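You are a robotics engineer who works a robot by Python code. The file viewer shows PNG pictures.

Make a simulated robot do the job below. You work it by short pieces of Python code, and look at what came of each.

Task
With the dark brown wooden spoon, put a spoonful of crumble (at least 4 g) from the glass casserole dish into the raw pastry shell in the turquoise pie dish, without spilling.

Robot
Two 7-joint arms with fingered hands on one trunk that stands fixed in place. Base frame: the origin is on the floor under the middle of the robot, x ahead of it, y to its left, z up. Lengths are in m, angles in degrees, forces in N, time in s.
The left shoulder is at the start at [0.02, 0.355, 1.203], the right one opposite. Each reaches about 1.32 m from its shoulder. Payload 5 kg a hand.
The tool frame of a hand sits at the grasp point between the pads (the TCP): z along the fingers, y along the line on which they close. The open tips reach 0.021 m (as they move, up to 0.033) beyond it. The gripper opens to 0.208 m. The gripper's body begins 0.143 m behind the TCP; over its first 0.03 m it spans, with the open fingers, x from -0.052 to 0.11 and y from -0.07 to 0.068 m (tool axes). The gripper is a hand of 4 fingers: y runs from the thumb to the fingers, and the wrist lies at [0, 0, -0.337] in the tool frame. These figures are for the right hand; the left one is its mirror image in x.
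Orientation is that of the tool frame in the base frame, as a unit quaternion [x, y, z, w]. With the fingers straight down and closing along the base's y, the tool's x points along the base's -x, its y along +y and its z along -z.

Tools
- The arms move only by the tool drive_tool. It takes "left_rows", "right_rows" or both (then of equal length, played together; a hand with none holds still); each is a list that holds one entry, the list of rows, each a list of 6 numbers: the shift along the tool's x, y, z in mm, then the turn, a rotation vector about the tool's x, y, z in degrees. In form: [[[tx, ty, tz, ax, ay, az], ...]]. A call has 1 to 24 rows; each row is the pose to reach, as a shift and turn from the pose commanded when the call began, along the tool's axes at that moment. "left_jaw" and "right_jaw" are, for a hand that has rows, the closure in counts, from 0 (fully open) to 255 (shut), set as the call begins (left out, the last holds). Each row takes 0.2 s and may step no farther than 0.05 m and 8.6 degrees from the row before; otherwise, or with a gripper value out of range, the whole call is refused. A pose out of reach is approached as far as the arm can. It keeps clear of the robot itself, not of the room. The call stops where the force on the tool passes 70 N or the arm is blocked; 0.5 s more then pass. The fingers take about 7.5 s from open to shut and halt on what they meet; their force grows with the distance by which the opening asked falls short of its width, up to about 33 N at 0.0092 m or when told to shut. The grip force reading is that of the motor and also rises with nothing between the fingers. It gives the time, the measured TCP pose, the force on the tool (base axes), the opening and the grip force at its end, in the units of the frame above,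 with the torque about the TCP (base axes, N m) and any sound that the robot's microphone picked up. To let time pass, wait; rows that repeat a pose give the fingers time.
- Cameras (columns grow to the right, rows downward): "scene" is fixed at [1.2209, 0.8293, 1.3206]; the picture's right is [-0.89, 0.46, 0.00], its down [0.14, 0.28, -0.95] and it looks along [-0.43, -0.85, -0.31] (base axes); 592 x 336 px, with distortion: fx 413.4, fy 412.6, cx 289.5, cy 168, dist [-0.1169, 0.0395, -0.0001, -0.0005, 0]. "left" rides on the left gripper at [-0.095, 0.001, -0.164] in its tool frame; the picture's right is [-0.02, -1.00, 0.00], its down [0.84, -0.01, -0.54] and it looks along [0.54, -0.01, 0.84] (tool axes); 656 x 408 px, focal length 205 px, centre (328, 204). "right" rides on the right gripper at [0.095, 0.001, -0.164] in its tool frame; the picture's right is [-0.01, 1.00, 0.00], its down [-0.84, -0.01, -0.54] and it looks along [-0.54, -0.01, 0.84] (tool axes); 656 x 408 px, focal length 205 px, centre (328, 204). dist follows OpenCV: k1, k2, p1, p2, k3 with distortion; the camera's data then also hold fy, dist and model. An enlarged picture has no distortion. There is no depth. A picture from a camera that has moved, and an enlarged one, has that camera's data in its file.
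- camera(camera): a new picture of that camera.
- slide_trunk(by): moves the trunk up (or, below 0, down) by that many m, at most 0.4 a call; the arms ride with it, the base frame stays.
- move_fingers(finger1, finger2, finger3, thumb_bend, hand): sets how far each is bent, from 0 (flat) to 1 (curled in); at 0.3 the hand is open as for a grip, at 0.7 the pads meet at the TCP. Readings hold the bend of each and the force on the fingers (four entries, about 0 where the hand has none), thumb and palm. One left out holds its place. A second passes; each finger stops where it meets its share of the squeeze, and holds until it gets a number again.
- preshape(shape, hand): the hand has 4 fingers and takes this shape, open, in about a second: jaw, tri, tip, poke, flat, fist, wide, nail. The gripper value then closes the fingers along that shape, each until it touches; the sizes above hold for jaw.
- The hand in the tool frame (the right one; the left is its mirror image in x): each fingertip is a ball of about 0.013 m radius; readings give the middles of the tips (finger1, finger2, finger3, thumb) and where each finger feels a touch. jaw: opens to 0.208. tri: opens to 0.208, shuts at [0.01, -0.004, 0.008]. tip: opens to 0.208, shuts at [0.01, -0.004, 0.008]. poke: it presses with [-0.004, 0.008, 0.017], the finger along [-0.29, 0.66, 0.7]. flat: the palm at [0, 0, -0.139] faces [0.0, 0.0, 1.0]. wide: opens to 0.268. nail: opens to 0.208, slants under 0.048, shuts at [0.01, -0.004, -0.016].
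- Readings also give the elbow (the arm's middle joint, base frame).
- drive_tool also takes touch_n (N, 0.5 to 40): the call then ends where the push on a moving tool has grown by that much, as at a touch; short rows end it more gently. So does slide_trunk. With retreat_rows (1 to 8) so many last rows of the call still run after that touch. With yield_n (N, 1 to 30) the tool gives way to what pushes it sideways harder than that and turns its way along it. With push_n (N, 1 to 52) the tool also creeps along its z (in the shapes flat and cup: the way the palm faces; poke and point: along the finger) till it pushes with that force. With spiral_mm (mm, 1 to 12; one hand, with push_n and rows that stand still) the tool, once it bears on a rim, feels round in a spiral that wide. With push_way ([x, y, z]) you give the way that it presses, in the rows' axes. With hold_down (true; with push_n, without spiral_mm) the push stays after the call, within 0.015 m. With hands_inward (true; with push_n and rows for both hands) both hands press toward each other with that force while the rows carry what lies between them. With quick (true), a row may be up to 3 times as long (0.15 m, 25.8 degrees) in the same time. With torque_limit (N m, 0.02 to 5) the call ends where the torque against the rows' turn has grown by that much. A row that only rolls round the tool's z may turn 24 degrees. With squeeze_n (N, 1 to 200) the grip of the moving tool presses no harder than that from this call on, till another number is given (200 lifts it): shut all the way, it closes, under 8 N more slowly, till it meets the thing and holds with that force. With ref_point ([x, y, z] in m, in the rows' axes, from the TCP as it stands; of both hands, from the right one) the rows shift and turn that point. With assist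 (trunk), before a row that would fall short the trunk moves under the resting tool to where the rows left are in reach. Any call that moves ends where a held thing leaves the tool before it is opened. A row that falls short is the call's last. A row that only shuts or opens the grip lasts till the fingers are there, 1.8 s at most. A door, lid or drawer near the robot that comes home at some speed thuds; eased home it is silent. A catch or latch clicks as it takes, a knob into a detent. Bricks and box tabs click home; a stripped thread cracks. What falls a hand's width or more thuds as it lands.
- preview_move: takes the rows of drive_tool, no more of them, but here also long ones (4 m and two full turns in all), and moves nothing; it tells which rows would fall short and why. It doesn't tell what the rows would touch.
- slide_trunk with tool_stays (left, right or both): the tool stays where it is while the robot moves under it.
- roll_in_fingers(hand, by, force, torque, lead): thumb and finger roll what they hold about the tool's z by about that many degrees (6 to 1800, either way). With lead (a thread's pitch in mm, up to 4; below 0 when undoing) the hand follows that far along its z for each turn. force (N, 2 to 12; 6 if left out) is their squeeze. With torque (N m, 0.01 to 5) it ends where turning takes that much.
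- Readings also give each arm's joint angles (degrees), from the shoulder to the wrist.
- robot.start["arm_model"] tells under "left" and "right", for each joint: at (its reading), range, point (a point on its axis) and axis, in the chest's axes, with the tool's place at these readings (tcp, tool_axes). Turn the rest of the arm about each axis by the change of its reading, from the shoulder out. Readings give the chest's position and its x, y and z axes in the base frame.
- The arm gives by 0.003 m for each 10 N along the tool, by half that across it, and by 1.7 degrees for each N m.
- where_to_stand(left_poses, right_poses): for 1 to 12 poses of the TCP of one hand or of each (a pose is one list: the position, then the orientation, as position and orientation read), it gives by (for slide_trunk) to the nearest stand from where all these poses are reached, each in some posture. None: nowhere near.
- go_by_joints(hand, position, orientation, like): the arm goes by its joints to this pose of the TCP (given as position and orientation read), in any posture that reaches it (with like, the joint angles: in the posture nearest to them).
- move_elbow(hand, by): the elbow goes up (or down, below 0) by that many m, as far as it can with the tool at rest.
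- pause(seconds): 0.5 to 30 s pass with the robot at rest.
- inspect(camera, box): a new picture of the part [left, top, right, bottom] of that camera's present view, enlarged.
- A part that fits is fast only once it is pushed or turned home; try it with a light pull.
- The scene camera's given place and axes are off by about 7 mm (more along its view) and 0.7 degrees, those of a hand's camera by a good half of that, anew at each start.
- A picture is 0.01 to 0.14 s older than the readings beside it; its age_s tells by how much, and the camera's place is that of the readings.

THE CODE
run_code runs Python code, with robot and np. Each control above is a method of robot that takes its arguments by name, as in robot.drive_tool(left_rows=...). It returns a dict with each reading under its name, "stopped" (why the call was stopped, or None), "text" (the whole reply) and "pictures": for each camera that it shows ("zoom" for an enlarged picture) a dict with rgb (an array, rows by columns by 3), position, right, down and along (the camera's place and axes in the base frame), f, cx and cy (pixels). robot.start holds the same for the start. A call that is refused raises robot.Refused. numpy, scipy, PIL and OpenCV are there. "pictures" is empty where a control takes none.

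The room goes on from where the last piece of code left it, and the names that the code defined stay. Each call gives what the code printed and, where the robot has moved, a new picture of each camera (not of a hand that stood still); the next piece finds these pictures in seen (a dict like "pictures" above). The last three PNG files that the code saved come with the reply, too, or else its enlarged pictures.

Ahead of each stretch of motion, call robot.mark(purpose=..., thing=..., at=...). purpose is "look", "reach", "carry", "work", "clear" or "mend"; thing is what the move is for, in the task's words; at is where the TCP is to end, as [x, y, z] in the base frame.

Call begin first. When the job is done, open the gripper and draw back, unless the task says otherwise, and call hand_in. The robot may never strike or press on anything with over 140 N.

Request:
begin()

```text
The code runs in /workdir/runs/start0.
time: 0.0
left_position: [0.4117, 0.2211, 1.2002]
left_orientation: [-0.011, 1.0, -0.001, 0.0]
left_contact_force: [0.3, 0.1, -1.0]
left_torque: [0.02, -0.03, 0.02]
left_gripper_width: 0.2079
left_grip_force: 0.0
left_shape: jaw
left_bend: [0.3, 0.3, 0.3, 0.3]
left_finger forces: [0.0, 0.0, 0.0, 0.0, 0.0, 0.0]
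left_fingertips: [[-0.0292, 0.1168, 0.0075], [0.0286, 0.1166, 0.0074], [0.0287, -0.1164, 0.0077], [-0.0296, -0.1164, 0.0078]]
left_joint angles: [114.6, 41.4, -71.6, 123.1, -54.1, 106.7, 1.6]
left_elbow: [0.3837, 0.6656, 1.3797]
right_position: [0.5495, -0.1581, 1.1663]
right_orientation: [-0.01, 1.0, 0.001, 0.001]
right_contact_force: [0.3, 0.0, -0.2]
right_torque: [-0.01, -0.06, 0.0]
right_gripper_width: 0.208
right_grip_force: 0.2
right_shape: jaw
right_bend: [0.3, 0.3, 0.3, 0.3]
right_finger forces: [0.1, 0.0, 0.0, 0.0, 0.1, 0.0]
right_fingertips: [[0.029, 0.1169, 0.0081], [-0.0291, 0.1157, 0.0092], [-0.0289, -0.1153, 0.0088], [0.0288, -0.1166, 0.0077]]
right_joint angles: [123.2, 32.9, -94.3, 107.6, 120.7, -94.8, -16.3]
right_elbow: [0.3967, -0.6033, 1.4449]
trunk travel left (down, up): [-0.58, 0.041]
chest position: [0.0001, -0.0001, 1.2023]
chest axes: [[1.0, 0.0, -0.0006], [0.0, 1.0, 0.0], [0.0006, 0.0, 1.0]]
at 0 s; pictures: scene, right, left
```

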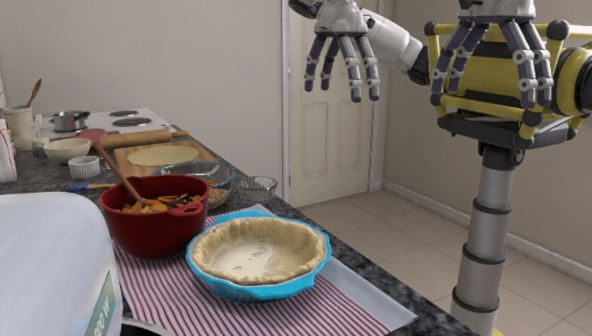

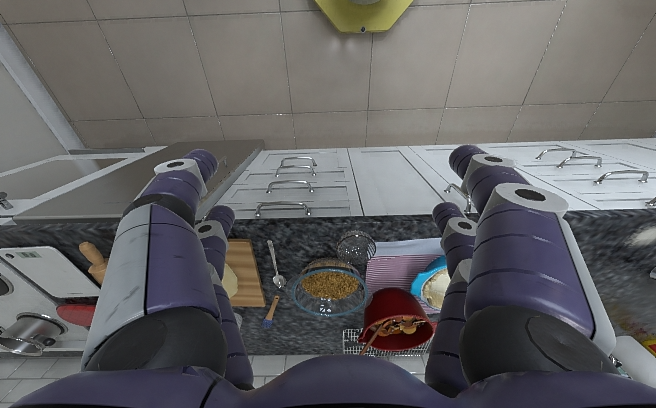

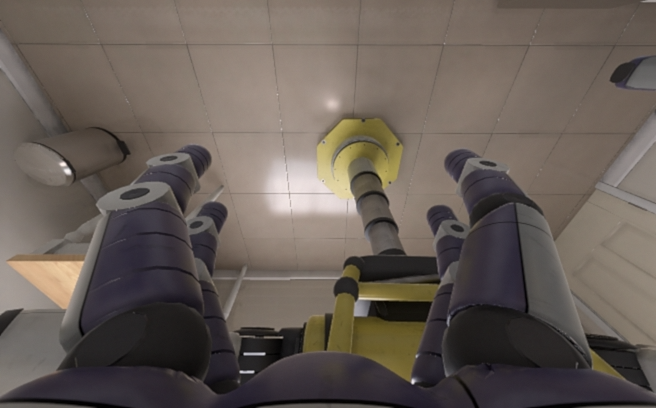

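```python
import json
from PIL import Image
print(robot.start.keys())
print(robot.start['arm_model'])
for k,v in robot.start['pictures'].items():
    print(k,{a:b for a,b in v.items() if a!='rgb'})
def show(cam,box,name):
    r=robot.inspect(camera=cam,box=box)
    p=r['pictures']['zoom']
    Image.fromarray(p['rgb']).save(name+'.png')
    print(name,p['rgb'].shape,{a:b for a,b in p.items() if a!='rgb'})
    return p
z1=show('scene',[40,100,340,270],'z1')
z2=show('right',[250,220,470,370],'z2')
z3=show('scene',[0,60,160,200],'z3')
```

```text
dict_keys(['stopped', 'text', 'time', 'left_position', 'left_orientation', 'left_contact_force', 'left_torque', 'left_gripper_width', 'left_grip_force', 'left_shape', 'left_bend', 'left_finger forces', 'left_fingertips', 'left_joint angles', 'left_elbow', 'right_position', 'right_orientation', 'right_contact_force', 'right_torque', 'right_gripper_width', 'right_grip_force', 'right_shape', 'right_bend', 'right_finger forces', 'right_fingertips', 'right_joint angles', 'right_elbow', 'trunk travel left (down, up)', 'chest position', 'chest axes', 'pictures', 'arm_model'])
{'left': {'at': [114.62, 41.4, -71.59, 123.13, -54.14, 106.72, 1.64], 'range': [[-66.0, 170.0], [-23.0, 147.0], [-147.0, 147.0], [2.0, 144.0], [-164.0, 164.0], [-115.0, 115.0], [-172.0, 172.0]], 'point': [[0.02, 0.2686, 0.0], [0.02, 0.3553, 0.0], [0.1243, 0.4564, 0.0478], [0.3839, 0.6658, 0.1796], [0.4132, 0.5279, 0.244], [0.4116, 0.2216, 0.3363], [0.4116, 0.2216, 0.2813]], 'axis': [[0.0, -1.0, 0.0], [-0.4166, 0.0, 0.9091], [-0.6819, -0.6613, -0.3125], [0.5852, -0.237, -0.7755], [0.0052, 0.9574, -0.2886], [1.0, -0.0052, 0.0008], [-0.0008, 0.0009, 1.0]], 'slides': [False, False, False, False, False, False, False], 'tcp': [0.4118, 0.2213, -0.0009], 'tool_axes': [[-0.9997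, -0.0234, -0.0007], [-0.0234, 0.9997, -0.0009], [0.0008, -0.0009, -1.0]]}, 'right': {'at': [123.23, 32.91, -94.33, 107.58, 120.67, -94.77, -16.3], 'range': [[-66.0, 170.0], [-23.0, 147.0], [-147.0, 147.0], [2.0, 144.0], [-164.0, 164.0], [-115.0, 115.0], [-172.0, 172.0]], 'point': [[0.02, -0.2686, 0.0], [0.02, -0.3553, 0.0], [0.1274, -0.4384, 0.0703], [0.3963, -0.6011, 0.2432], [0.4657, -0.4661, 0.2747], [0.5487, -0.1583, 0.3015], [0.5487, -0.1583, 0.2465]], 'axis': [[0.0, -1.0, 0.0], [0.548, 0.0, -0.8365], [0.7022, -0.5433, 0.4601], [-0.5122, 0.0633, 0.8565], [0.2593, 0.9622, 0.0839], [0.9655, -0.2603, 0.0011], [0.0013, 0.0005, -1.0]], 'slides': [False, False, False, False, False, False, False], 'tcp': [0.5491, -0.1582, -0.0356], 'tool_axes': [[-0.9998, -0.0212, -0.0013], [-0.0212, 0.9998, 0.0005], [0.0013, 0.0005, -1.0]]}}
scene {'position': array([1.2209, 0.8293, 1.3206]), 'right': array([-0.8905,  0.4551,  0.    ]), 'down': array([ 0.143 ,  0.2799, -0.9493]), 'along': array([-0.432 , -0.8453, -0.3143]), 'f': 413.4, 'cx': 289.5, 'cy': 168.0, 'fy': 412.6, 'dist': array([-1.169e-01,  3.950e-02, -1.000e-04, -5.000e-04,  0.000e+00]), 'model': 'radial', 'age_s': 0.115}
right {'position': array([ 0.4551, -0.16  ,  1.3291]), 'right': array([-0.0073,  1.    ,  0.0015]), 'down': array([0.842 , 0.0053, 0.5395]), 'along': array([ 0.5395,  0.0052, -0.842 ]), 'f': 205.1, 'cx': 328.0, 'cy': 204.0, 'age_s': 0.117}
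left {'position': array([0.5063, 0.2259, 1.3644]), 'right': array([ 0.0373, -0.9993,  0.0016]), 'down': array([-0.8418, -0.0306,  0.5389]), 'along': array([-0.5384, -0.0215, -0.8424]), 'f': 205.1, 'cx': 328.0, 'cy': 204.0, 'age_s': 0.105}
z1 (335, 592, 3) {'position': array([1.2209, 0.8293, 1.3206]), 'right': array([-0.8905,  0.4551,  0.    ]), 'down': array([ 0.143 ,  0.2799, -0.9493]), 'along': array([-0.432 , -0.8453, -0.3143]), 'f': 776.5, 'cx': 493.4, 'cy': 133.4, 'age_s': 0.115}
z2 (408, 656, 3) {'position': array([ 0.4551, -0.16  ,  1.3291]), 'right': array([-0.0073,  1.    ,  0.0015]), 'down': array([0.842 , 0.0053, 0.5395]), 'along': array([ 0.5395,  0.0052, -0.842 ]), 'f': 557.9, 'cx': 241.0, 'cy': -43.5, 'age_s': 0.117}
z3 (335, 592, 3) {'position': array([1.2209, 0.8293, 1.3206]), 'right': array([-0.8905,  0.4551,  0.    ]), 'down': array([ 0.143 ,  0.2799, -0.9493]), 'along': array([-0.432 , -0.8453, -0.3143]), 'f': 931.5, 'cx': 737.7, 'cy': 258.3, 'age_s': 0.115}
at 0 s; pictures: z1.png, z2.png, z3.png
```

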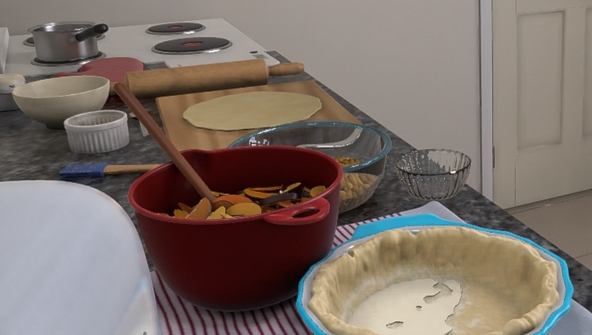

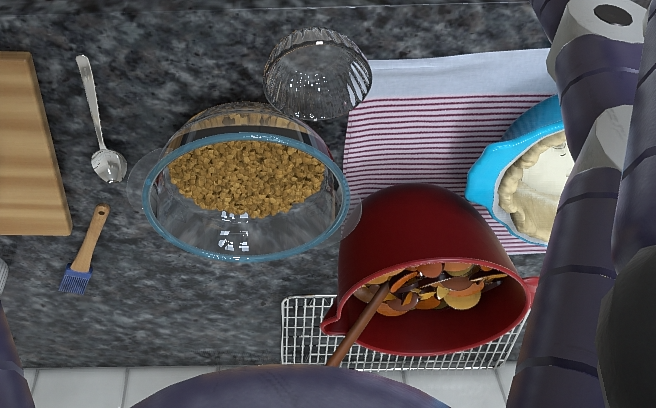

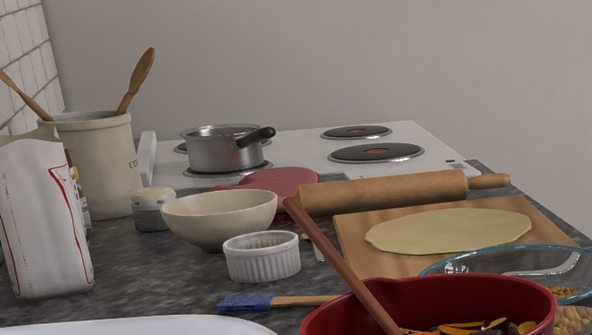

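```python
z4=show('scene',[80,130,220,230],'z4')
z5=show('right',[345,280,445,370],'z5')
z6=show('right',[280,240,380,330],'z6')
```

```text
z4 (335, 592, 3) {'position': array([1.2209, 0.8293, 1.3206]), 'right': array([-0.8905,  0.4551,  0.    ]), 'down': array([ 0.143 ,  0.2799, -0.9493]), 'along': array([-0.432 , -0.8453, -0.3143]), 'f': 1339.1, 'cx': 758.7, 'cy': 127.0, 'age_s': 0.115}
z5 (408, 656, 3) {'position': array([ 0.4551, -0.16  ,  1.3291]), 'right': array([-0.0073,  1.    ,  0.0015]), 'down': array([0.842 , 0.0053, 0.5395]), 'along': array([ 0.5395,  0.0052, -0.842 ]), 'f': 929.9, 'cx': 24.3, 'cy': -344.5, 'age_s': 0.117}
z6 (408, 656, 3) {'position': array([ 0.4551, -0.16  ,  1.3291]), 'right': array([-0.0073,  1.    ,  0.0015]), 'down': array([0.842 , 0.0053, 0.5395]), 'along': array([ 0.5395,  0.0052, -0.842 ]), 'f': 929.9, 'cx': 318.9, 'cy': -163.2, 'age_s': 0.117}
at 0 s; pictures: z4.png, z5.png, z6.png
```

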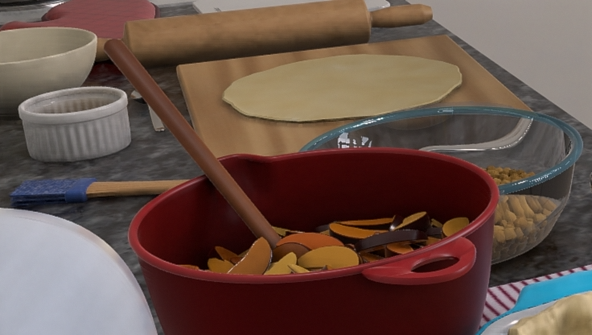

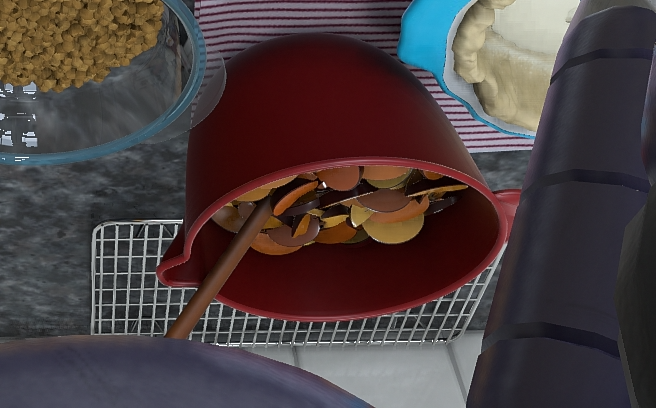

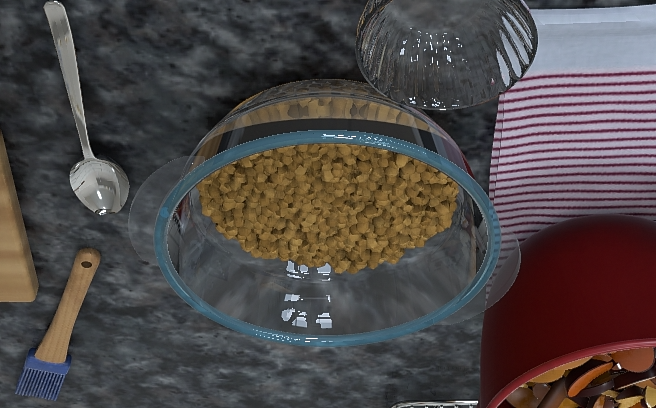

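```python
import cv2
from scipy.spatial.transform import Rotation as Rot
from scipy.optimize import least_squares
np.set_printoptions(precision=4,suppress=True)
def ray(p,u,v):
    if 'dist' in p and p.get('dist') is not None:
        K=np.array([[p['f'],0,p['cx']],[0,p.get('fy',p['f']),p['cy']],[0,0,1]])
        x,y=cv2.undistortPoints(np.array([[[u,v]]],float),K,np.array(p['dist']))[0,0]
    else:
        x=(u-p['cx'])/p['f']; y=(v-p['cy'])/p['f']
    d=np.array(p['along'])+x*np.array(p['right'])+y*np.array(p['down'])
    return np.array(p['position']),d/np.linalg.norm(d)
def proj(p,X):
    X=np.atleast_2d(X)-p['position']
    x=X@p['right']/(X@p['along']); y=X@p['down']/(X@p['along'])
    if 'dist' in p:
        k1,k2,p1,p2,k3=p['dist']; r2=x*x+y*y; s=1+k1*r2+k2*r2*r2+k3*r2**3
        x,y=x*s+2*p1*x*y+p2*(r2+2*x*x), y*s+p1*(r2+2*y*y)+2*p2*x*y
    return np.c_[p['cx']+p['f']*x,p['cy']+p.get('fy',p['f'])*y]
def onz(p,u,v,z):
    o,d=ray(p,u,v); return o+d*(z-o[2])/d[2]
def tri(*obs):
    A=np.zeros((3,3));b=np.zeros(3);rs=[ray(*o) for o in obs]
    for o,d in rs:
        M=np.eye(3)-np.outer(d,d);A+=M;b+=M@o
    X=np.linalg.solve(A,b)
    return X,[round(float(np.linalg.norm(np.cross(X-o,d))),4) for o,d in rs]
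print('brush ferrule',tri((z4,90,187),(z6,50,360)))
print('brush tip',tri((z4,13,193),(z6,37,398)))
print('spoon entry',tri((z4,272,238),(z5,267,207)))
print('small glass bowl centre rim',tri((z1,433,162),(z2,317,81)))
print('towel corner',tri((z1,435,201),(z2,372,60)))
print('board corner',tri((z4,203,160),(z2,72,235)))
print('spout',tri((z4,240,155),(z5,158,277)))
print('handle red',tri((z4,440,268),(z5,518,205)))
z7=show('scene',[170,190,350,310],'z7')
z8=show('scene',[150,150,290,220],'z8')
z9=show('scene',[85,130,165,220],'z9')
```

```text
brush ferrule (array([ 1.2421, -0.378 ,  0.9129]), [0.0014, 0.0014])
brush tip (array([ 1.3012, -0.3975,  0.9124]), [0.0001, 0.0001])
spoon entry (array([1.1384, 0.0147, 0.9912]), [0.0056, 0.0056])
small glass bowl centre rim (array([ 0.8414, -0.0866,  0.9501]), [0.0039, 0.0039])
towel corner (array([ 0.8567, -0.0291,  0.9139]), [0.0113, 0.0113])
board corner (array([ 1.1498, -0.3739,  0.9205]), [0.0048, 0.0048])
spout (array([ 1.147 , -0.0642,  1.0267]), [0.0, 0.0])
handle red (array([1.0713, 0.1604, 1.0192]), [0.0017, 0.0017])
z7 (335, 592, 3) {'position': array([1.2209, 0.8293, 1.3206]), 'right': array([-0.8905,  0.4551,  0.    ]), 'down': array([ 0.143 ,  0.2799, -0.9493]), 'along': array([-0.432 , -0.8453, -0.3143]), 'f': 1120.1, 'cx': 378.1, 'cy': -59.9, 'age_s': 0.115}
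z8 (335, 592, 3) {'position': array([1.2209, 0.8293, 1.3206]), 'right': array([-0.8905,  0.4551,  0.    ]), 'down': array([ 0.143 ,  0.2799, -0.9493]), 'along': array([-0.432 , -0.8453, -0.3143]), 'f': 1722.3, 'cx': 589.7, 'cy': 95.1, 'age_s': 0.115}
z9 (335, 592, 3) {'position': array([1.2209, 0.8293, 1.3206]), 'right': array([-0.8905,  0.4551,  0.    ]), 'down': array([ 0.143 ,  0.2799, -0.9493]), 'along': array([-0.432 , -0.8453, -0.3143]), 'f': 1490.5, 'cx': 902.1, 'cy': 141.1, 'age_s': 0.115}
at 0 s; pictures: z7.png, z8.png, z9.png
```

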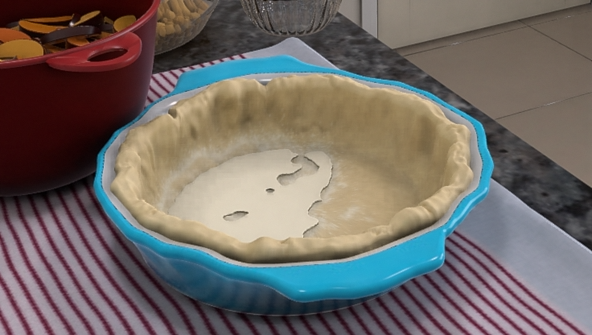

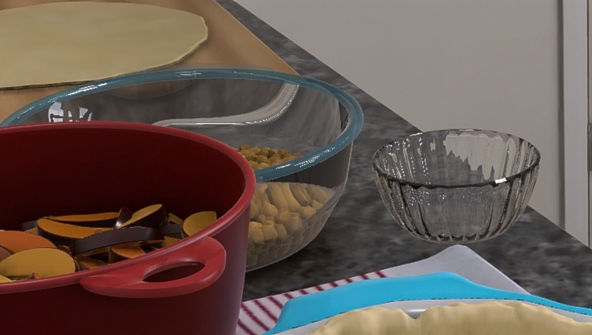

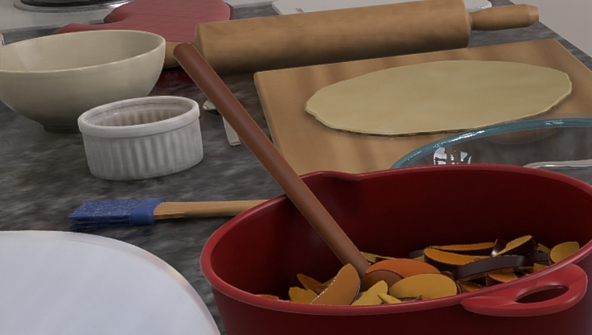

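```python
def fitcircle(obs,x0):
    def res(q):
        out=[]
        for p,pts in obs:
            for u,v in pts:
                th=np.linspace(0,2*np.pi,1440)
                P=np.c_[q[0]+q[3]*np.cos(th),q[1]+q[3]*np.sin(th),np.full_like(th,q[2])]
                uv=proj(p,P); dd=np.linalg.norm(uv-[u,v],axis=1); i=dd.argmin()
                t=uv[(i+1)%1439]-uv[i-1]; t/=np.linalg.norm(t)
                out.append(np.cross(t,np.array([u,v])-uv[i])/p['f']*1000)
        return np.array(out)
    r=least_squares(res,x0,diff_step=1e-4); return r.x,np.round(r.fun,1)
red=fitcircle([(z4,[(129,238),(150,201),(300,153),(380,148),(470,160),(499,195),(470,233),(330,277),(200,278),(145,258)]),(z5,[(186,250),(220,199),(290,168),(370,158),(460,175),(506,220),(480,275),(400,312),(320,321),(240,312)])],[1.11,0.05,1.02,0.1])
print('red',red)
cas=fitcircle([(z8,[(363,115),(340,92),(290,74),(210,68),(120,74),(40,99),(335,153),(280,176)]),(z6,[(154,235),(180,183),(250,143),(330,130),(410,142),(470,183),(499,245),(470,300),(400,335),(320,346),(240,332),(180,296)])],[1.0,-0.15,0.98,0.1])
print('cas',cas)
pie=fitcircle([(z7,[(117,180),(130,135),(200,92),(290,75),(400,88),(460,123),(470,180),(430,218),(350,248),(270,253),(190,236),(140,210)]),(z2,[(500,190),(510,160),(545,133),(510,215),(535,237)])],[0.95,0.25,0.96,0.11])
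print('pie',pie)
def plane(p,a,b):
    o,d1=ray(p,*a);_,d2=ray(p,*b);n=np.cross(d1,d2);return o,n/np.linalg.norm(n)
def onplane(p,u,v,o2,n):
    o,d=ray(p,u,v);return o+d*((o2-o)@n)/(d@n)
o2,n2=plane(z5,(176,335),(265,209))
top=onplane(z9,182,47,o2,n2);low=onplane(z9,358,265,o2,n2)
print(top,low,np.linalg.norm(top-low),(top-low)/np.linalg.norm(top-low))
print('dia',24/1490*np.linalg.norm(top-z9['position']))
```

```text
red (array([1.1132, 0.0536, 1.0249, 0.1054]), array([ 1.8,  3.3,  1.4,  1.2,  2. , -5.2, -3.5, -1.8, -0.6, -0.6, -5.7,
        2.2,  4.4,  4. ,  1.1, -0.2,  1.7,  1.1, -1.4, -0.5]))
cas (array([ 0.9896, -0.1513,  0.9767,  0.1092]), array([-5.3, -2.1,  1.1,  2.4,  4.5,  3.8, -2.7, -0.8, -2.6, -0.8,  1.6,
        4.1,  4.7, -2.8, -0.9,  1.5,  0.4,  1.2,  0.4, -1.5]))
pie (array([0.9706, 0.2308, 0.9614, 0.1132]), array([  6.5,   5.9,   3.5,   2.6,   1.3,  -0.2,  -1.7,  -2.1,  -0. ,
         0.1,  -1.3,   1.5,  -5.1,   5. ,   3.7, -12.3,  -0.3]))
[ 1.2115 -0.1087  1.1002] [1.1419 0.0082 0.9939] 0.17272595059654866 [ 0.403  -0.6769  0.6159]
dia 0.015521325480812559
at 0 s; pictures: none, as the robot has not moved
```

```python
z10=show('scene',[110,175,200,226],'z10')
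z11=show('right',[365,312,425,350],'z11')
z12=show('scene',[280,0,440,110],'z12')
```

```text
z10 (335, 592, 3) {'position': array([1.2209, 0.8293, 1.3206]), 'right': array([-0.8905,  0.4551,  0.    ]), 'down': array([ 0.143 ,  0.2799, -0.9493]), 'along': array([-0.432 , -0.8453, -0.3143]), 'f': 2609.6, 'cx': 1159.8, 'cy': -42.9, 'age_s': 0.115}
z11 (408, 656, 3) {'position': array([ 0.4551, -0.16  ,  1.3291]), 'right': array([-0.0073,  1.    ,  0.0015]), 'down': array([0.842 , 0.0053, 0.5395]), 'along': array([ 0.5395,  0.0052, -0.842 ]), 'f': 2202.4, 'cx': -391.4, 'cy': -1159.6, 'age_s': 0.117}
z12 (335, 592, 3) {'position': array([1.2209, 0.8293, 1.3206]), 'right': array([-0.8905,  0.4551,  0.    ]), 'down': array([ 0.143 ,  0.2799, -0.9493]), 'along': array([-0.432 , -0.8453, -0.3143]), 'f': 1194.1, 'cx': 84.8, 'cy': 502.9, 'age_s': 0.115}
at 0 s; pictures: z10.png, z11.png, z12.png
```

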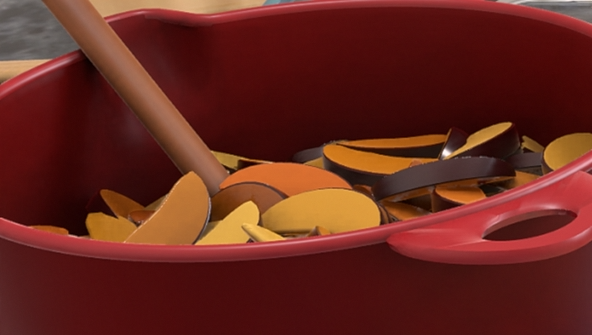

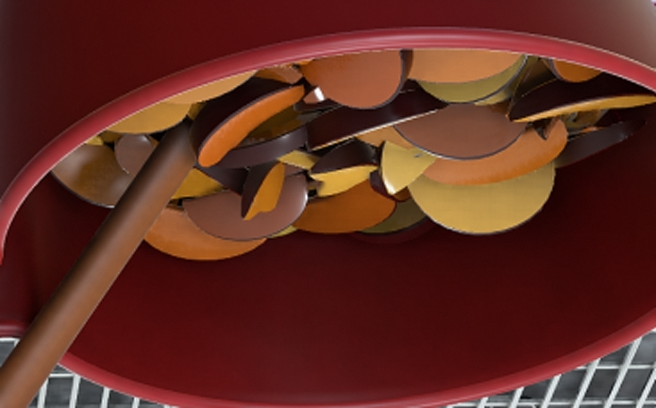

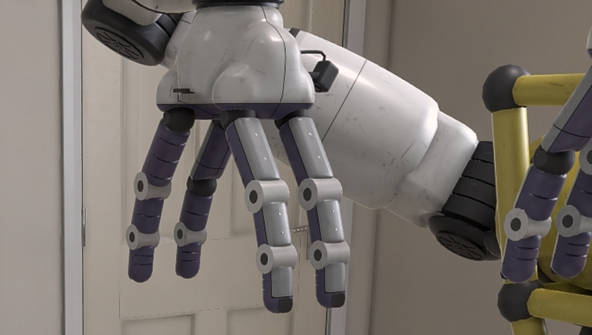

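```python
z13=show('scene',[0,70,70,140],'z13')
AM=robot.start['arm_model']['right']
chest=np.array(robot.start['chest position'])
def fk(q,AM=AM,ch=None):
    ch=chest if ch is None else ch
    R=np.eye(3);t=np.zeros(3);pts=[]
    for i in range(7):
        a=np.array(AM['axis'][i]);a=a/np.linalg.norm(a);p=np.array(AM['point'][i])
        pts.append(R@p+t+ch)
        Ri=Rot.from_rotvec(a*np.radians(q[i]-AM['at'][i])).as_matrix()
        t=t+R@(p-Ri@p);R=R@Ri
    return R@np.array(AM['tcp'])+t+ch,R@np.array(AM['tool_axes']).T,np.array(pts)
lo=np.array(AM['range'])[:,0];hi=np.array(AM['range'])[:,1]
def ik(P,R,q0,w=1e-5,ch=None):
    def res(q):
        p,r,_=fk(q,ch=ch)
        return np.r_[p-P,0.3*Rot.from_matrix(r@R.T).as_rotvec(),w*(q-q0)]
    s=least_squares(res,np.clip(q0,lo+1e-3,hi-1e-3),bounds=(lo,hi))
    return s.x,np.linalg.norm(s.fun[:6])
def unit(v): v=np.array(v,float);return v/np.linalg.norm(v)
def grasp_R(a,phi):
    a=unit(a);h=unit(np.cross([0,0,1],a));n=np.cross(a,h)
    z=np.cos(np.radians(phi))*h-np.sin(np.radians(phi))*n
    return np.c_[a,np.cross(z,a),z]
def adir(yaw,pitch):
    # yaw: heading of the spoon head (deg from +x); pitch: head down
    y,p=np.radians([yaw,pitch]);return np.array([-np.cos(y)*np.cos(p),-np.sin(y)*np.cos(p),np.sin(p)])
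a0=unit(top-low);G=top-0.048*a0
q0=np.array(robot.start['right_joint angles'])
print('yaw',np.degrees(np.arctan2(-a0[1],-a0[0])))
for phi in [0,20,30,40,45,50,55,60]:
    R=grasp_R(a0,phi);W=G-0.337*R[:,2]
    best=[]
    for d7 in(-130,130):
        qq=q0.copy();qq[6]=d7
        q,e=ik(G,R,qq);best.append((e,q))
    e,q=min(best,key=lambda x:x[0])
    print(phi,R[:,2],round(np.linalg.norm(W-[0.02,-0.355,1.203]),3),np.round(q),round(e,4))
```

```text
z13 (335, 592, 3) {'position': array([1.2209, 0.8293, 1.3206]), 'right': array([-0.8905,  0.4551,  0.    ]), 'down': array([ 0.143 ,  0.2799, -0.9493]), 'along': array([-0.432 , -0.8453, -0.3143]), 'f': 1842.0, 'cx': 1458.8, 'cy': 463.4, 'age_s': 0.115}
yaw 120.77081298395831
0 [ 0.8592  0.5116 -0.    ] 0.899 [  72.   18.  -68.   57.   21.   -5. -172.] 0.0
20 [ 0.9152  0.2997 -0.2694] 0.883 [  92.   17. -100.   61.   28.  -26. -146.] 0.0
30 [ 0.9017  0.1784 -0.3939] 0.895 [ 101.   11. -113.   57.   47.  -32. -149.] 0.0
40 [ 0.8608  0.0517 -0.5064] 0.921 [ 104.    4. -119.   50.   66.  -38. -159.] 0.0
45 [ 0.8304 -0.0125 -0.5571] 0.938 [ 104.    0. -120.   44.   74.  -43. -165.] 0.0
50 [ 0.7937 -0.0766 -0.6035] 0.957 [ 103.   -4. -120.   35.   80.  -48. -172.] 0.0
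55 [ 0.751  -0.1401 -0.6453] 0.979 [ 91. -11. -66.  19.  35. -61. 172.] 0.0
60 [ 0.7025 -0.2025 -0.6822] 1.002 [  98.  -16. -118.    9.   87.  -57.  172.] 0.0142
at 0 s; pictures: z13.png
```

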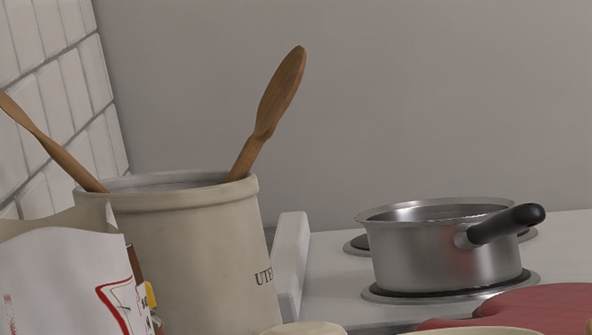

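```python
def ik_sw(P,R,q3,q0):
    def res(v):
        q=np.r_[v[:2],q3,v[2:]];p,r,_=fk(q)
        return np.r_[p-P,0.3*Rot.from_matrix(r@R.T).as_rotvec()]
    s=least_squares(res,np.r_[q0[:2],q0[3:]])
    q=np.r_[s.x[:2],q3,s.x[2:]];return q,np.linalg.norm(s.fun),fk(q)[2][3]
L=0.21
poses={'grasp':(G,grasp_R(a0,35))}
def hp(head,yaw,pitch,phi=35): a=adir(yaw,pitch);return (np.array(head)+L*a,grasp_R(a,phi))
poses['out']=hp([1.115,0.04,1.05],121,58)
poses['dip']=hp([0.99,-0.17,0.95],100,50)
poses['level']=hp([0.98,-0.1,0.95],100,15)
poses['carry']=hp([0.96,0.2,1.05],90,8)
poses['pour90']=hp([0.97,0.23,0.98],90,68)
poses['pour115']=hp([0.97,0.23,0.98],115,68)
for k,(P,R) in poses.items():
    print(k,P,R[:,2])
    for q3 in(-70,-95,-120,-140):
        q,e,el=ik_sw(P,R,q3,np.array([104,4,-119,50,66,-38,-159.]))
        print('   ',np.round(q),round(e,4),el)
```

```text
grasp [ 1.1922 -0.0762  1.0707] [ 0.8846  0.1155 -0.4519]
    [  82.    9.  -70.   54.   31.  -50. -177.] 0.0 [ 0.5262 -0.4011  1.1478]
    [  94.   11.  -95.   54.   45.  -43. -164.] 0.0 [ 0.5272 -0.412   1.2312]
    [ 104.    7. -120.   54.   58.  -33. -152.] 0.0 [ 0.5183 -0.3866  1.3118]
    [ 112.    1. -140.   54.   69.  -24. -142.] 0.0 [ 0.5045 -0.3408  1.3646]
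out [ 1.1723 -0.0554  1.2281] [ 0.9527  0.005  -0.3039]
    [  89.    7.  -70.   58.   21.  -59. -185.] 0.0 [ 0.5305 -0.3801  1.206 ]
    [ 101.    8.  -95.   58.   36.  -53. -171.] 0.0 [ 0.5206 -0.3923  1.2986]
    [ 113.    5. -120.   58.   51.  -44. -158.] 0.0 [ 0.4969 -0.3638  1.3861]
    [ 121.   -2. -140.   58.   62.  -34. -148.] 0.0 [ 0.4699 -0.3123  1.441 ]
dip [ 1.0134 -0.3029  1.1109] [ 0.883  -0.2905 -0.3687]
    [  78.   31.  -70.   96.   15.  -86. -163.] 0.0 [ 0.4671 -0.5898  1.1222]
    [  96.   33.  -95.   96.   27.  -80. -147.] 0.0 [ 0.4642 -0.604   1.2485]
    [ 114.   28. -120.   96.   37.  -71. -132.] 0.0 [ 0.4508 -0.5696  1.3749]
    [ 127.   19. -140.   96.   46.  -60. -119.] 0.0 [ 0.4302 -0.4959  1.473 ]
level [ 1.0152 -0.2998  1.0044] [ 0.8325 -0.004  -0.554 ]
    [  75.   39.  -70.   95.   33.  -68. -140.] 0.0 [ 0.4284 -0.6473  1.1061]
    [  93.   41.  -95.   95.   39.  -59. -126.] 0.0 [ 0.4311 -0.6588  1.2182]
    [ 110.   36. -120.   95.   44.  -49. -112.] 0.0 [ 0.4306 -0.6309  1.3317]
    [ 122.   28. -140.   95.   45.  -39.  -97.] 0.0 [ 0.4272 -0.5697  1.4248]
carry [ 0.96   -0.008   1.0792] [ 0.8192 -0.0798 -0.568 ]
    [  81.    9.  -70.   87.   25.  -92. -120.] 0.0 [ 0.5243 -0.4037  1.1344]
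    [ 100.   12.  -95.   87.   44.  -80. -104.] 0.0 [ 0.52   -0.4234  1.2841]
    [ 118.    6. -120.   87.   61.  -64.  -91.] 0.0 [ 0.479  -0.3767  1.4262]
    [ 131.   -5. -140.   87.   75.  -46.  -82.] 0.0 [ 0.4188 -0.2861  1.5144]
pour90 [0.97   0.1513 1.1747] [ 0.8192 -0.5318 -0.2149]
    [  86.  -31.  -70.   32.   -9.  -96. -169.] 0.0 [ 0.438  -0.0616  1.1886]
    [  96.  -30.  -95.   32.   22.  -95. -161.] 0.0 [ 0.4406 -0.0675  1.241 ]
    [ 105.  -33. -120.   32.   52.  -90. -154.] 0.0 [ 0.4235 -0.0539  1.2891]
    [ 111.  -37. -140.   32.   75.  -84. -150.] 0.0 [ 0.3993 -0.0318  1.3149]
pour115 [1.0032 0.1587 1.1747] [ 0.9672 -0.1358 -0.2149]
    [  80.  -11.  -70.   66.   -4.  -85. -179.] 0.0 [ 0.5082 -0.2209  1.1325]
    [  97.   -9.  -95.   66.   21.  -82. -161.] 0.0 [ 0.5138 -0.238   1.2625]
    [ 114.  -14. -120.   66.   45.  -72. -145.] 0.0 [ 0.472  -0.1985  1.3821]
    [ 125.  -24. -140.   66.   64.  -59. -135.] 0.0 [ 0.4094 -0.13    1.4448]
at 0 s; pictures: none, as the robot has not moved
```

```python
from scipy.spatial.transform import Slerp
cmd={'P':np.array(robot.start['right_position']),'R':Rot.from_quat(robot.start['right_orientation']).as_matrix()}
last={'r':robot.start}
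def meas(r=None):
    r=r or last['r'];return np.array(r['right_position']),Rot.from_quat(r['right_orientation']).as_matrix()
def torows(path):
    P0,R0=cmd['P'],cmd['R']
    return [[float(x) for x in np.r_[1000*R0.T@(P-P0),np.degrees(Rot.from_matrix(R0.T@R).as_rotvec())]] for P,R in path]
def steps(path):
    pp=[(cmd['P'],cmd['R'])]+list(path)
    return (max(np.linalg.norm(b[0]-a[0]) for a,b in zip(pp,pp[1:])),max(np.degrees(Rot.from_matrix(a[1].T@b[1]).magnitude()) for a,b in zip(pp,pp[1:])))
def ease(n,k=4):
    v=np.array([min(1,(i+0.7)/k,(n-i-0.3)/k) for i in range(n)]);return np.cumsum(v)/v.sum()
def line(P,R,n,k=4,arc=0,frm=None):
    P0,R0=frm or (cmd['P'],cmd['R']);sl=Slerp([0,1],Rot.from_matrix([R0,R]))
    return [(P0+(P-P0)*s+np.array([0,0,arc*4*s*(1-s)]),sl(min(s,1)).as_matrix()) for s in ease(n,k)]
def report(r):
    last['r']=r
    print('stopped:',r['stopped'])
    print('\n'.join(l for l in r['text'].split('\n') if not l.startswith(('left_','chest axes','trunk'))))
def go(path,**kw):
    r=robot.drive_tool(right_rows=[torows(path)],**kw)
    if r['stopped']: cmd['P'],cmd['R']=meas(r)
    else: cmd['P'],cmd['R']=path[-1]
    report(r);P,R=meas(r)
    print('err mm',np.round(1000*(P-path[-1][0]),1),'deg',np.round(np.degrees(Rot.from_matrix(R@path[-1][1].T).as_rotvec()),2))
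    return r
def prev(path): print(robot.preview_move(right_rows=[torows(path)])['text'])
Rg=grasp_R(a0,36);Ppre=G-0.11*Rg[:,2]
path=line(Ppre,Rg,24,arc=0.02);print(steps(path),Ppre)
prev(path)
prev(path[1::2]+[poses[k] for k in['grasp','out','dip','level','carry','pour115']])
```

```text
(np.float64(0.027453142920075422), np.float64(7.138307589904579)) [ 1.0954 -0.0876  1.1216]
every row is in reach
right fingertips at the last pose, as now bent (base frame): [[1.086, -0.19, 1.061], [1.062, -0.151, 1.025], [1.12, 0.018, 1.173], [1.143, -0.02, 1.21]]
every row is in reach
right fingertips at the last pose, as now bent (base frame): [[0.993, 0.04, 1.164], [0.984, 0.06, 1.11], [1.03, 0.276, 1.181], [1.038, 0.257, 1.235]]
at 0 s; pictures: scene
```

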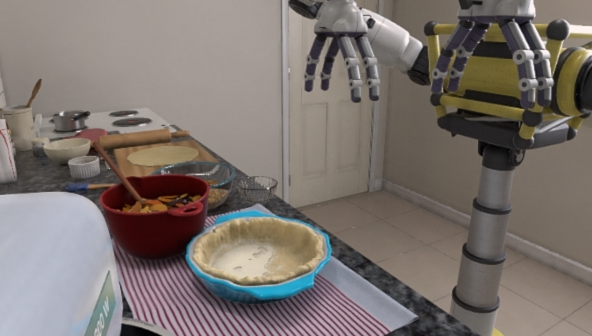

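```python
robot.mark(purpose='reach',thing='dark brown wooden spoon',at=[float(x) for x in G])
r=go(path,right_jaw=170)
```

```text
stopped: None
time: 5.3
right_position: [1.0959, -0.0868, 1.1207]
right_orientation: [0.806, -0.29, 0.462, -0.23]
right_contact_force: [-0.1, 0.5, -0.2]
right_torque: [-0.02, 0.0, -0.03]
right_gripper_width: 0.0701
right_grip_force: 0.1
right_shape: jaw
right_bend: [0.57, 0.57, 0.57, 0.56]
right_finger forces: [0.1, 0.0, 0.1, 0.1, 0.0, 0.1]
right_fingertips: [[0.0294, 0.0477, 0.0083], [-0.0296, 0.0472, 0.008], [-0.0291, -0.0475, 0.0083], [0.0294, -0.0484, 0.008]]
right_joint angles: [112.4, 15.9, -117.8, 76.3, 52.3, -44.1, -142.5]
right_elbow: [0.4872, -0.4641, 1.3756]
right joints allow a turn about the tool's z of: [360.0, -50.0]
chest position: [0.0003, 0.0, 1.2018]
err mm [ 0.5  0.8 -0.9] deg [ 0.21  0.31 -0.11]
at 5 s; pictures: scene, right
```

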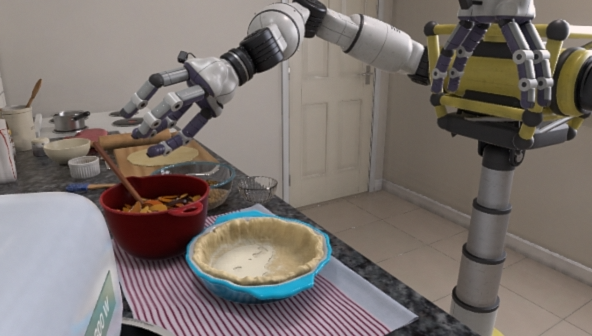

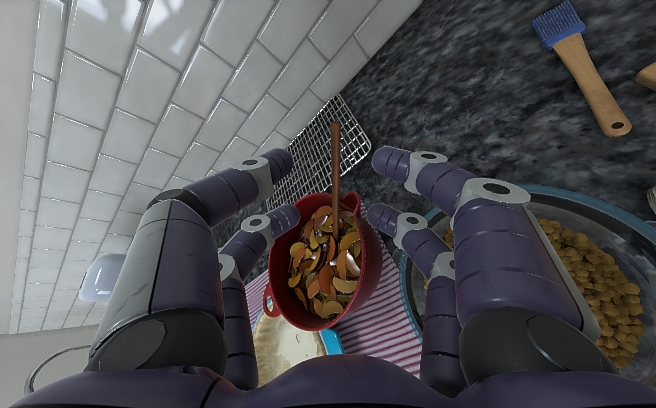

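```python
s1=dict(seen)
a1=show('right',[250,110,420,240],'a1')
a2=show('scene',[85,85,205,215],'a2')
a3=show('right',[240,180,420,340],'a3')
def tips(r=None):
    r=r or last['r'];P,R=meas(r);return P+np.array(r['right_fingertips'])@R.T
print(tips());print(proj(a2,tips()));print(proj(a1,tips()));print(proj(a1,[top,low]))
```

```text
a1 (408, 656, 3) {'position': array([ 0.991 , -0.1712,  1.2549]), 'right': array([-0.2593, -0.717 , -0.647 ]), 'down': array([-0.811 ,  0.5255, -0.2573]), 'along': array([ 0.5244,  0.4581, -0.7178]), 'f': 643.8, 'cx': 306.0, 'cy': 295.0, 'age_s': 0.12}
a2 (335, 592, 3) {'position': array([1.2209, 0.8293, 1.3206]), 'right': array([-0.8905,  0.4551,  0.    ]), 'down': array([ 0.143 ,  0.2799, -0.9493]), 'along': array([-0.432 , -0.8453, -0.3143]), 'f': 1029.6, 'cx': 664.5, 'cy': 213.8, 'age_s': 0.117}
a3 (408, 656, 3) {'position': array([ 0.991 , -0.1712,  1.2549]), 'right': array([-0.2593, -0.717 , -0.647 ]), 'down': array([-0.811 ,  0.5255, -0.2573]), 'along': array([ 0.5244,  0.4581, -0.7178]), 'f': 523.1, 'cx': 322.9, 'cy': 61.2, 'age_s': 0.12}
[[ 1.1029 -0.1406  1.1043]
 [ 1.0789 -0.1001  1.0687]
 [ 1.1035 -0.0317  1.1294]
 [ 1.1272 -0.0708  1.1658]]
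[[295.6185 122.7372]
 [334.8442 167.8402]
 [311.7671 120.1983]
 [269.4028  70.3355]]
[[471.3299 167.0345]
 [447.6161 337.3518]
 [160.9471 338.4334]
 [129.6803 171.5231]]
[[301.1759  27.059 ]
 [308.1124 367.0593]]
at 5 s; pictures: a1.png, a2.png, a3.png
```

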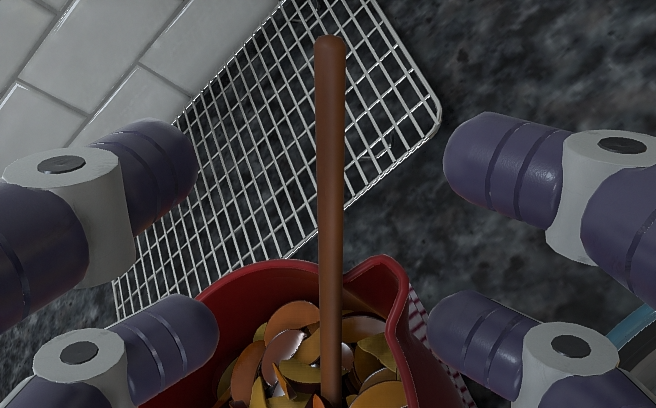

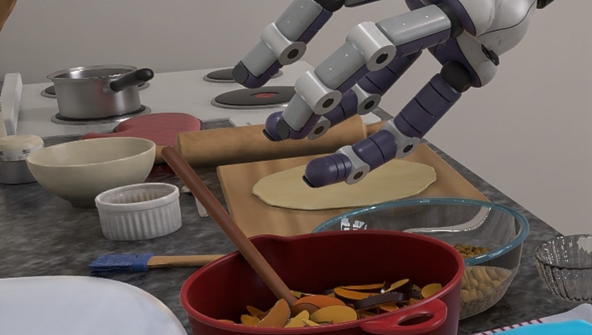

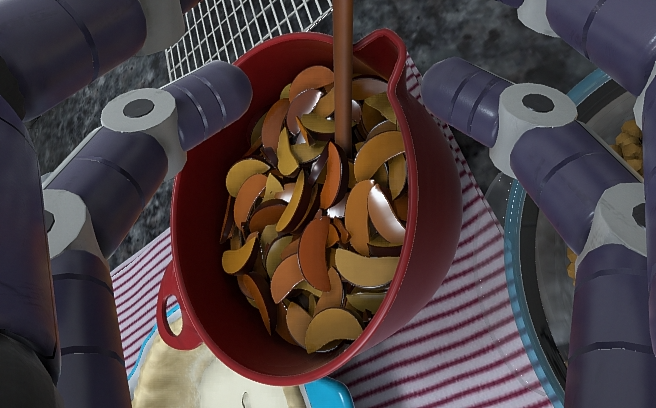

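```python
a4=show('scene',[85,95,195,165],'a4')
a5=show('right',[496,0,656,150],'a5')
a6=show('right',[380,170,656,400],'a6')
```

```text
a4 (335, 592, 3) {'position': array([1.2209, 0.8293, 1.3206]), 'right': array([-0.8905,  0.4551,  0.    ]), 'down': array([ 0.143 ,  0.2799, -0.9493]), 'along': array([-0.432 , -0.8453, -0.3143]), 'f': 1909.8, 'cx': 1002.5, 'cy': 348.5, 'age_s': 0.117}
a5 (408, 656, 3) {'position': array([ 0.991 , -0.1712,  1.2549]), 'right': array([-0.2593, -0.717 , -0.647 ]), 'down': array([-0.811 ,  0.5255, -0.2573]), 'along': array([ 0.5244,  0.4581, -0.7178]), 'f': 557.9, 'cx': -236.2, 'cy': 554.9, 'age_s': 0.12}
a6 (408, 656, 3) {'position': array([ 0.991 , -0.1712,  1.2549]), 'right': array([-0.2593, -0.717 , -0.647 ]), 'down': array([-0.811 ,  0.5255, -0.2573]), 'along': array([ 0.5244,  0.4581, -0.7178]), 'f': 363.9, 'cx': 74.2, 'cy': 60.3, 'age_s': 0.12}
at 5 s; pictures: a4.png, a5.png, a6.png
```

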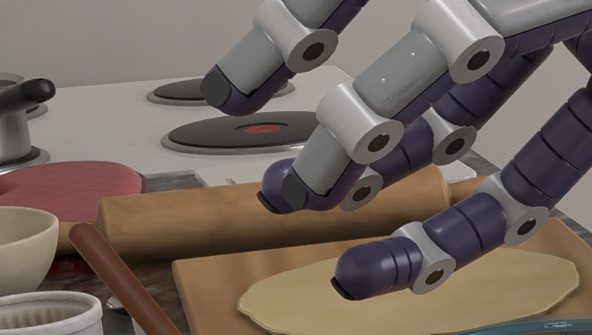

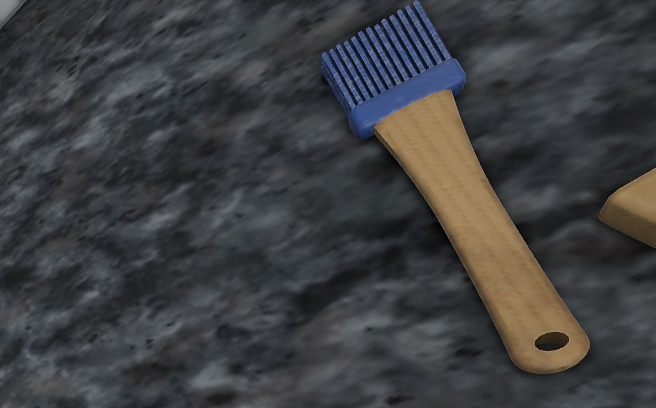

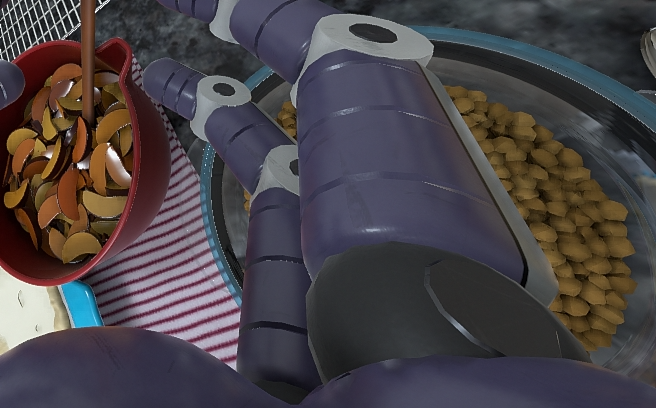

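```python
CAL={'scene':np.zeros(6),'right':np.zeros(6)}
def which(p): return 'scene' if np.allclose(p['position'],[1.2209,0.8293,1.3206],atol=1e-3) else 'right'
def cor(p,cal=None):
    c=(cal or CAL)[which(p)];M=np.c_[p['right'],p['down'],p['along']]
    q=dict(p);q['position']=p['position']+M@c[:3];M2=M@Rot.from_rotvec(c[3:]).as_matrix()
    q['right'],q['down'],q['along']=M2.T;return q
T1=tips();T0=tips(robot.start);sr=robot.start['pictures']['right']
known=[(a1,T1[0],(490,160),5),(a1,T1[1],(467,330),5),(a1,T1[2],(179,333),5),(a1,T1[3],(150,165),5),
       (a4,T1[0],(286,182),4),(a4,T1[1],(361,272),4),(a4,T1[3],(233,89),4),
       (z12,T0[0],(331,293),4),(z12,T0[1],(279,297),4),(z12,T0[2],(141,269),4),(z12,T0[3],(188,266),4)]
points={'hole':([1.11,-0.355,0.91],[(z6,(87,264),2),(a5,(552,341),4)]),
        'ferr':([1.24,-0.378,0.913],[(z6,(50,360),3),(a5,(413,103),6),(z4,(90,186),4)]),
        'top':(list(top),[(a1,(330,50),3),(z9,(187,55),2),(a4,(86,238),3)]),
        'board':([1.15,-0.374,0.92],[(z2,(72,235),3),(a5,(603,207),8)])}
circles={'red':(list(red[0]),[(z4,[(129,238),(150,201),(380,148),(470,160),(499,195),(330,277),(200,278),(145,258)],3),(z5,[(220,199),(290,168),(370,158),(460,175),(480,275),(400,312),(320,321),(240,312)],3),(a3,[(290,33),(172,200),(178,280),(220,358),(280,385),(350,358),(395,295),(416,210),(410,130)],3)]),
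 'cas':(list(cas[0]),[(z8,[(363,115),(340,92),(290,74),(210,68),(120,74),(40,99),(335,153),(280,176)],4),(z6,[(154,235),(180,183),(250,143),(330,130),(410,142),(470,183),(499,245),(470,300),(400,335),(320,346),(240,332),(180,296)],3),(a6,[(200,190),(210,245),(238,302),(265,66),(430,25),(500,37),(580,63),(650,112)],4)])}
lineobs=[(a1,(331,200),1.5),(a1,(331,390),1.5),(z9,(358,265),2),(z9,(272,159),2),(z10,(205,172),3),(z10,(68,0),3),(z5,(176,335),2),(z5,(265,209),2)]
def unpack(x):
    cal={'scene':x[:6],'right':x[6:12]};i=12;pp={};cc={}
    for k in points: pp[k]=x[i:i+3];i+=3
    for k in circles: cc[k]=x[i:i+4];i+=4
    return cal,pp,cc,x[i:i+2]
th=np.linspace(0,2*np.pi,2000,endpoint=False)
def cr2(a,b): return a[0]*b[1]-a[1]*b[0]
def res(x):
    cal,pp,cc,yp=unpack(x);o=list(x[:6]/np.r_[.006,.006,.012,[np.radians(.6)]*3])+list(x[6:12]/np.r_[.0035,.0035,.006,[np.radians(.35)]*3])
    for p,X,uv,s in known: o+=list((proj(cor(p,cal),X)[0]-uv)/s)
    for k,(_,ob) in points.items():
        for p,uv,s in ob: o+=list((proj(cor(p,cal),pp[k])[0]-uv)/s)
    for k,(_,ob) in circles.items():
        q=cc[k];C=np.c_[q[0]+q[3]*np.cos(th),q[1]+q[3]*np.sin(th),np.full_like(th,q[2])]
        for p,pts,s in ob:
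            uv=proj(cor(p,cal),C)
            for w in pts:
                i=np.linalg.norm(uv-w,axis=1).argmin();t=unit(uv[(i+1)%2000]-uv[i-1]);o.append(cr2(t,w-uv[i])/s)
    a=adir(*yp)
    for p,w,s in lineobs:
        uv=proj(cor(p,cal),[pp['top'],pp['top']-0.15*a]);o.append(cr2(unit(uv[1]-uv[0]),w-uv[0])/s)
    return np.array(o)
x0=np.r_[np.zeros(12),np.concatenate([v[0] for v in points.values()]),np.concatenate([v[0] for v in circles.values()]),121,38]
sol=least_squares(res,x0,loss='soft_l1',x_scale='jac')
cal,pp,cc,yp=unpack(sol.x);print(cal,pp,cc,yp);print(np.round(sol.fun,1))
```

```text
{'scene': array([ 0.0009, -0.0046,  0.0195, -0.0016,  0.0057,  0.0066]), 'right': array([-0.0046,  0.0031, -0.0011,  0.0045, -0.0031, -0.0013])} {'hole': array([ 1.0938, -0.333 ,  0.9205]), 'ferr': array([ 1.2256, -0.3809,  0.9202]), 'top': array([ 1.1941, -0.1093,  1.0984]), 'board': array([ 1.1295, -0.3723,  0.9273])} {'red': array([1.1029, 0.0451, 1.0281, 0.1032]), 'cas': array([ 0.983 , -0.1564,  0.9807,  0.1074])} [120.578   38.3081]
[ 0.1 -0.8  1.6 -0.2  0.5  0.6 -1.3  0.9 -0.2  0.7 -0.5 -0.2 -0.3 -0.
 -0.8  0.2 -0.3 -0.3 -0.1 -0.2  0.6  1.2  0.6  0.   0.7 -0.2  0.  -0.1
 -0.2  0.4  0.2  0.  -0.1 -0.4 -0.3  0.1 -0.1  0.2 -0.5  0.  -0.2  0.5
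 -0.1 -0.3  0.3  0.6 -0.1 -0.4 -0.  -0.3  0.2 -0.1  0.1 -0.2 -0.3  0.4
 -0.   0.9 -0.1  0.5  0.4 -0.4  0.4  0.8  0.6 -0.2  0.6  0.5 -0.1  0.4
 -0.4  0.2 -0.1 -0.3 -0.3 -0.1 -0.2 -0.3  0.1  0.2 -0.5  0.2  0.4  1.
  0.2  0.9  1.1 -0.  -0.1  0.1  0.7  0.9 -1.4 -0.6  0.4  0.2  0.6  0.7
  0.4 -0.1 -0.2 -0.5 -0.2  0.2 -0.2  0.  -2.3  0.  -0.   0.1 -0.   0.2
 -0.5 -0.   0. ]
at 5 s; pictures: none, as the robot has not moved
```

```python
CAL=cal;TOP=pp['top'];a0=adir(*yp);YP0=yp.copy();RED=cc['red'];CAS=cc['cas']
sp=tri((cor(a1),385,257),(cor(z4),240,155),(cor(z5),158,277));print('spout',sp)
c=cor(a1);print('dia top',31/c['f']*((TOP-c['position'])@c['along']),'dia low',22/c['f']*((TOP-0.14*a0-c['position'])@c['along']))
Rg=grasp_R(a0,38);Gh=TOP-0.041*a0;G=Gh-0.008*Rg[:,2]
print(G,Rg)
for w in(0.07,0.04,0.012):
    f2=G+Rg@[-0.029,w/2+0.013,0.008];k2=f2+Rg@[0,0.025,-0.025]
    rim=np.c_[RED[0]+RED[3]*np.cos(th),RED[1]+RED[3]*np.sin(th),np.full_like(th,RED[2])]
    print(w,f2,k2,np.linalg.norm(f2-sp[0]),np.linalg.norm(k2-sp[0]),np.linalg.norm(rim-f2,axis=1).min())
q,e=ik(G,Rg,np.array(last['r']['right_joint angles']));print(q,e)
path=line(G,Rg,9,k=3);print(steps(path));prev(path)
```

```text
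spout (array([ 1.1384, -0.0702,  1.0318]), [0.0073, 0.0062, 0.0021])
dia top 0.011974873878313495 dia low 0.011087667871461118
[ 1.1708 -0.0822  1.0769] [[ 0.3992 -0.2816  0.8726]
 [-0.6756 -0.7337  0.0723]
 [ 0.6199 -0.6183 -0.4831]]
0.07 [ 1.1527 -0.0973  1.0254] [ 1.1238 -0.1174  1.022 ] 0.03130319288924908 0.05040613706822527 0.04773283472444372
0.04 [ 1.1569 -0.0863  1.0346] [ 1.128  -0.1064  1.0312] 0.02468433940411202 0.037685612385850685 0.03939901484223669
0.012 [ 1.1608 -0.076   1.0433] [ 1.132  -0.0962  1.0399] 0.025873697521927568 0.02793451257021305 0.03456707909973626
[ 105.6418    8.4822 -117.8289   58.204    58.1797  -39.2228 -152.1579] 1.3841570637645398e-06
(np.float64(0.013728926888712606), np.float64(0.33498245644561064))
every row is in reach
right fingertips at the last pose, as now bent (base frame): [[1.176, -0.135, 1.061], [1.152, -0.096, 1.025], [1.179, -0.027, 1.083], [1.202, -0.065, 1.12]]
at 5 s; pictures: scene
```

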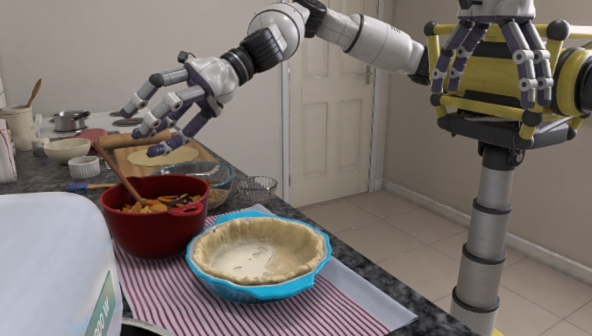

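```python
print(tri((cor(a1),385,257),(cor(z5),158,277)))
PHI=42
Rg=grasp_R(a0,PHI);G=Gh-0.008*Rg[:,2]
robot.mark(purpose='reach',thing='dark brown wooden spoon',at=[float(x) for x in G])
path=line(G-np.array([0.0005,0.0008,-0.0009]),Rg,9,k=3,arc=0.004)
r=go(path,right_jaw=212)
```

```text
(array([ 1.1509, -0.0679,  1.0255]), [0.0021, 0.0021])
stopped: None
time: 7.6
right_position: [1.1696, -0.0825, 1.0775]
right_orientation: [0.816, -0.312, 0.449, -0.187]
right_contact_force: [0.1, -0.5, 0.7]
right_torque: [0.0, 0.02, 0.03]
right_gripper_width: 0.0349
right_grip_force: 0.1
right_shape: jaw
right_bend: [0.63, 0.63, 0.63, 0.63]
right_finger forces: [0.1, 0.0, 0.0, 0.0, 0.0, 0.0]
right_fingertips: [[0.0294, 0.0303, 0.0078], [-0.0296, 0.0292, 0.0079], [-0.0296, -0.0294, 0.0077], [0.0288, -0.0292, 0.0072]]
right_joint angles: [105.8, 6.4, -117.2, 55.0, 63.6, -42.9, -156.9]
right_elbow: [0.5156, -0.3784, 1.323]
right joints allow a turn about the tool's z of: [360.0, -20.0]
chest position: [0.0, -0.0002, 1.2018]
err mm [-0.9  0.1 -0.6] deg [0.24 0.12 0.13]
at 8 s; pictures: scene, right
```

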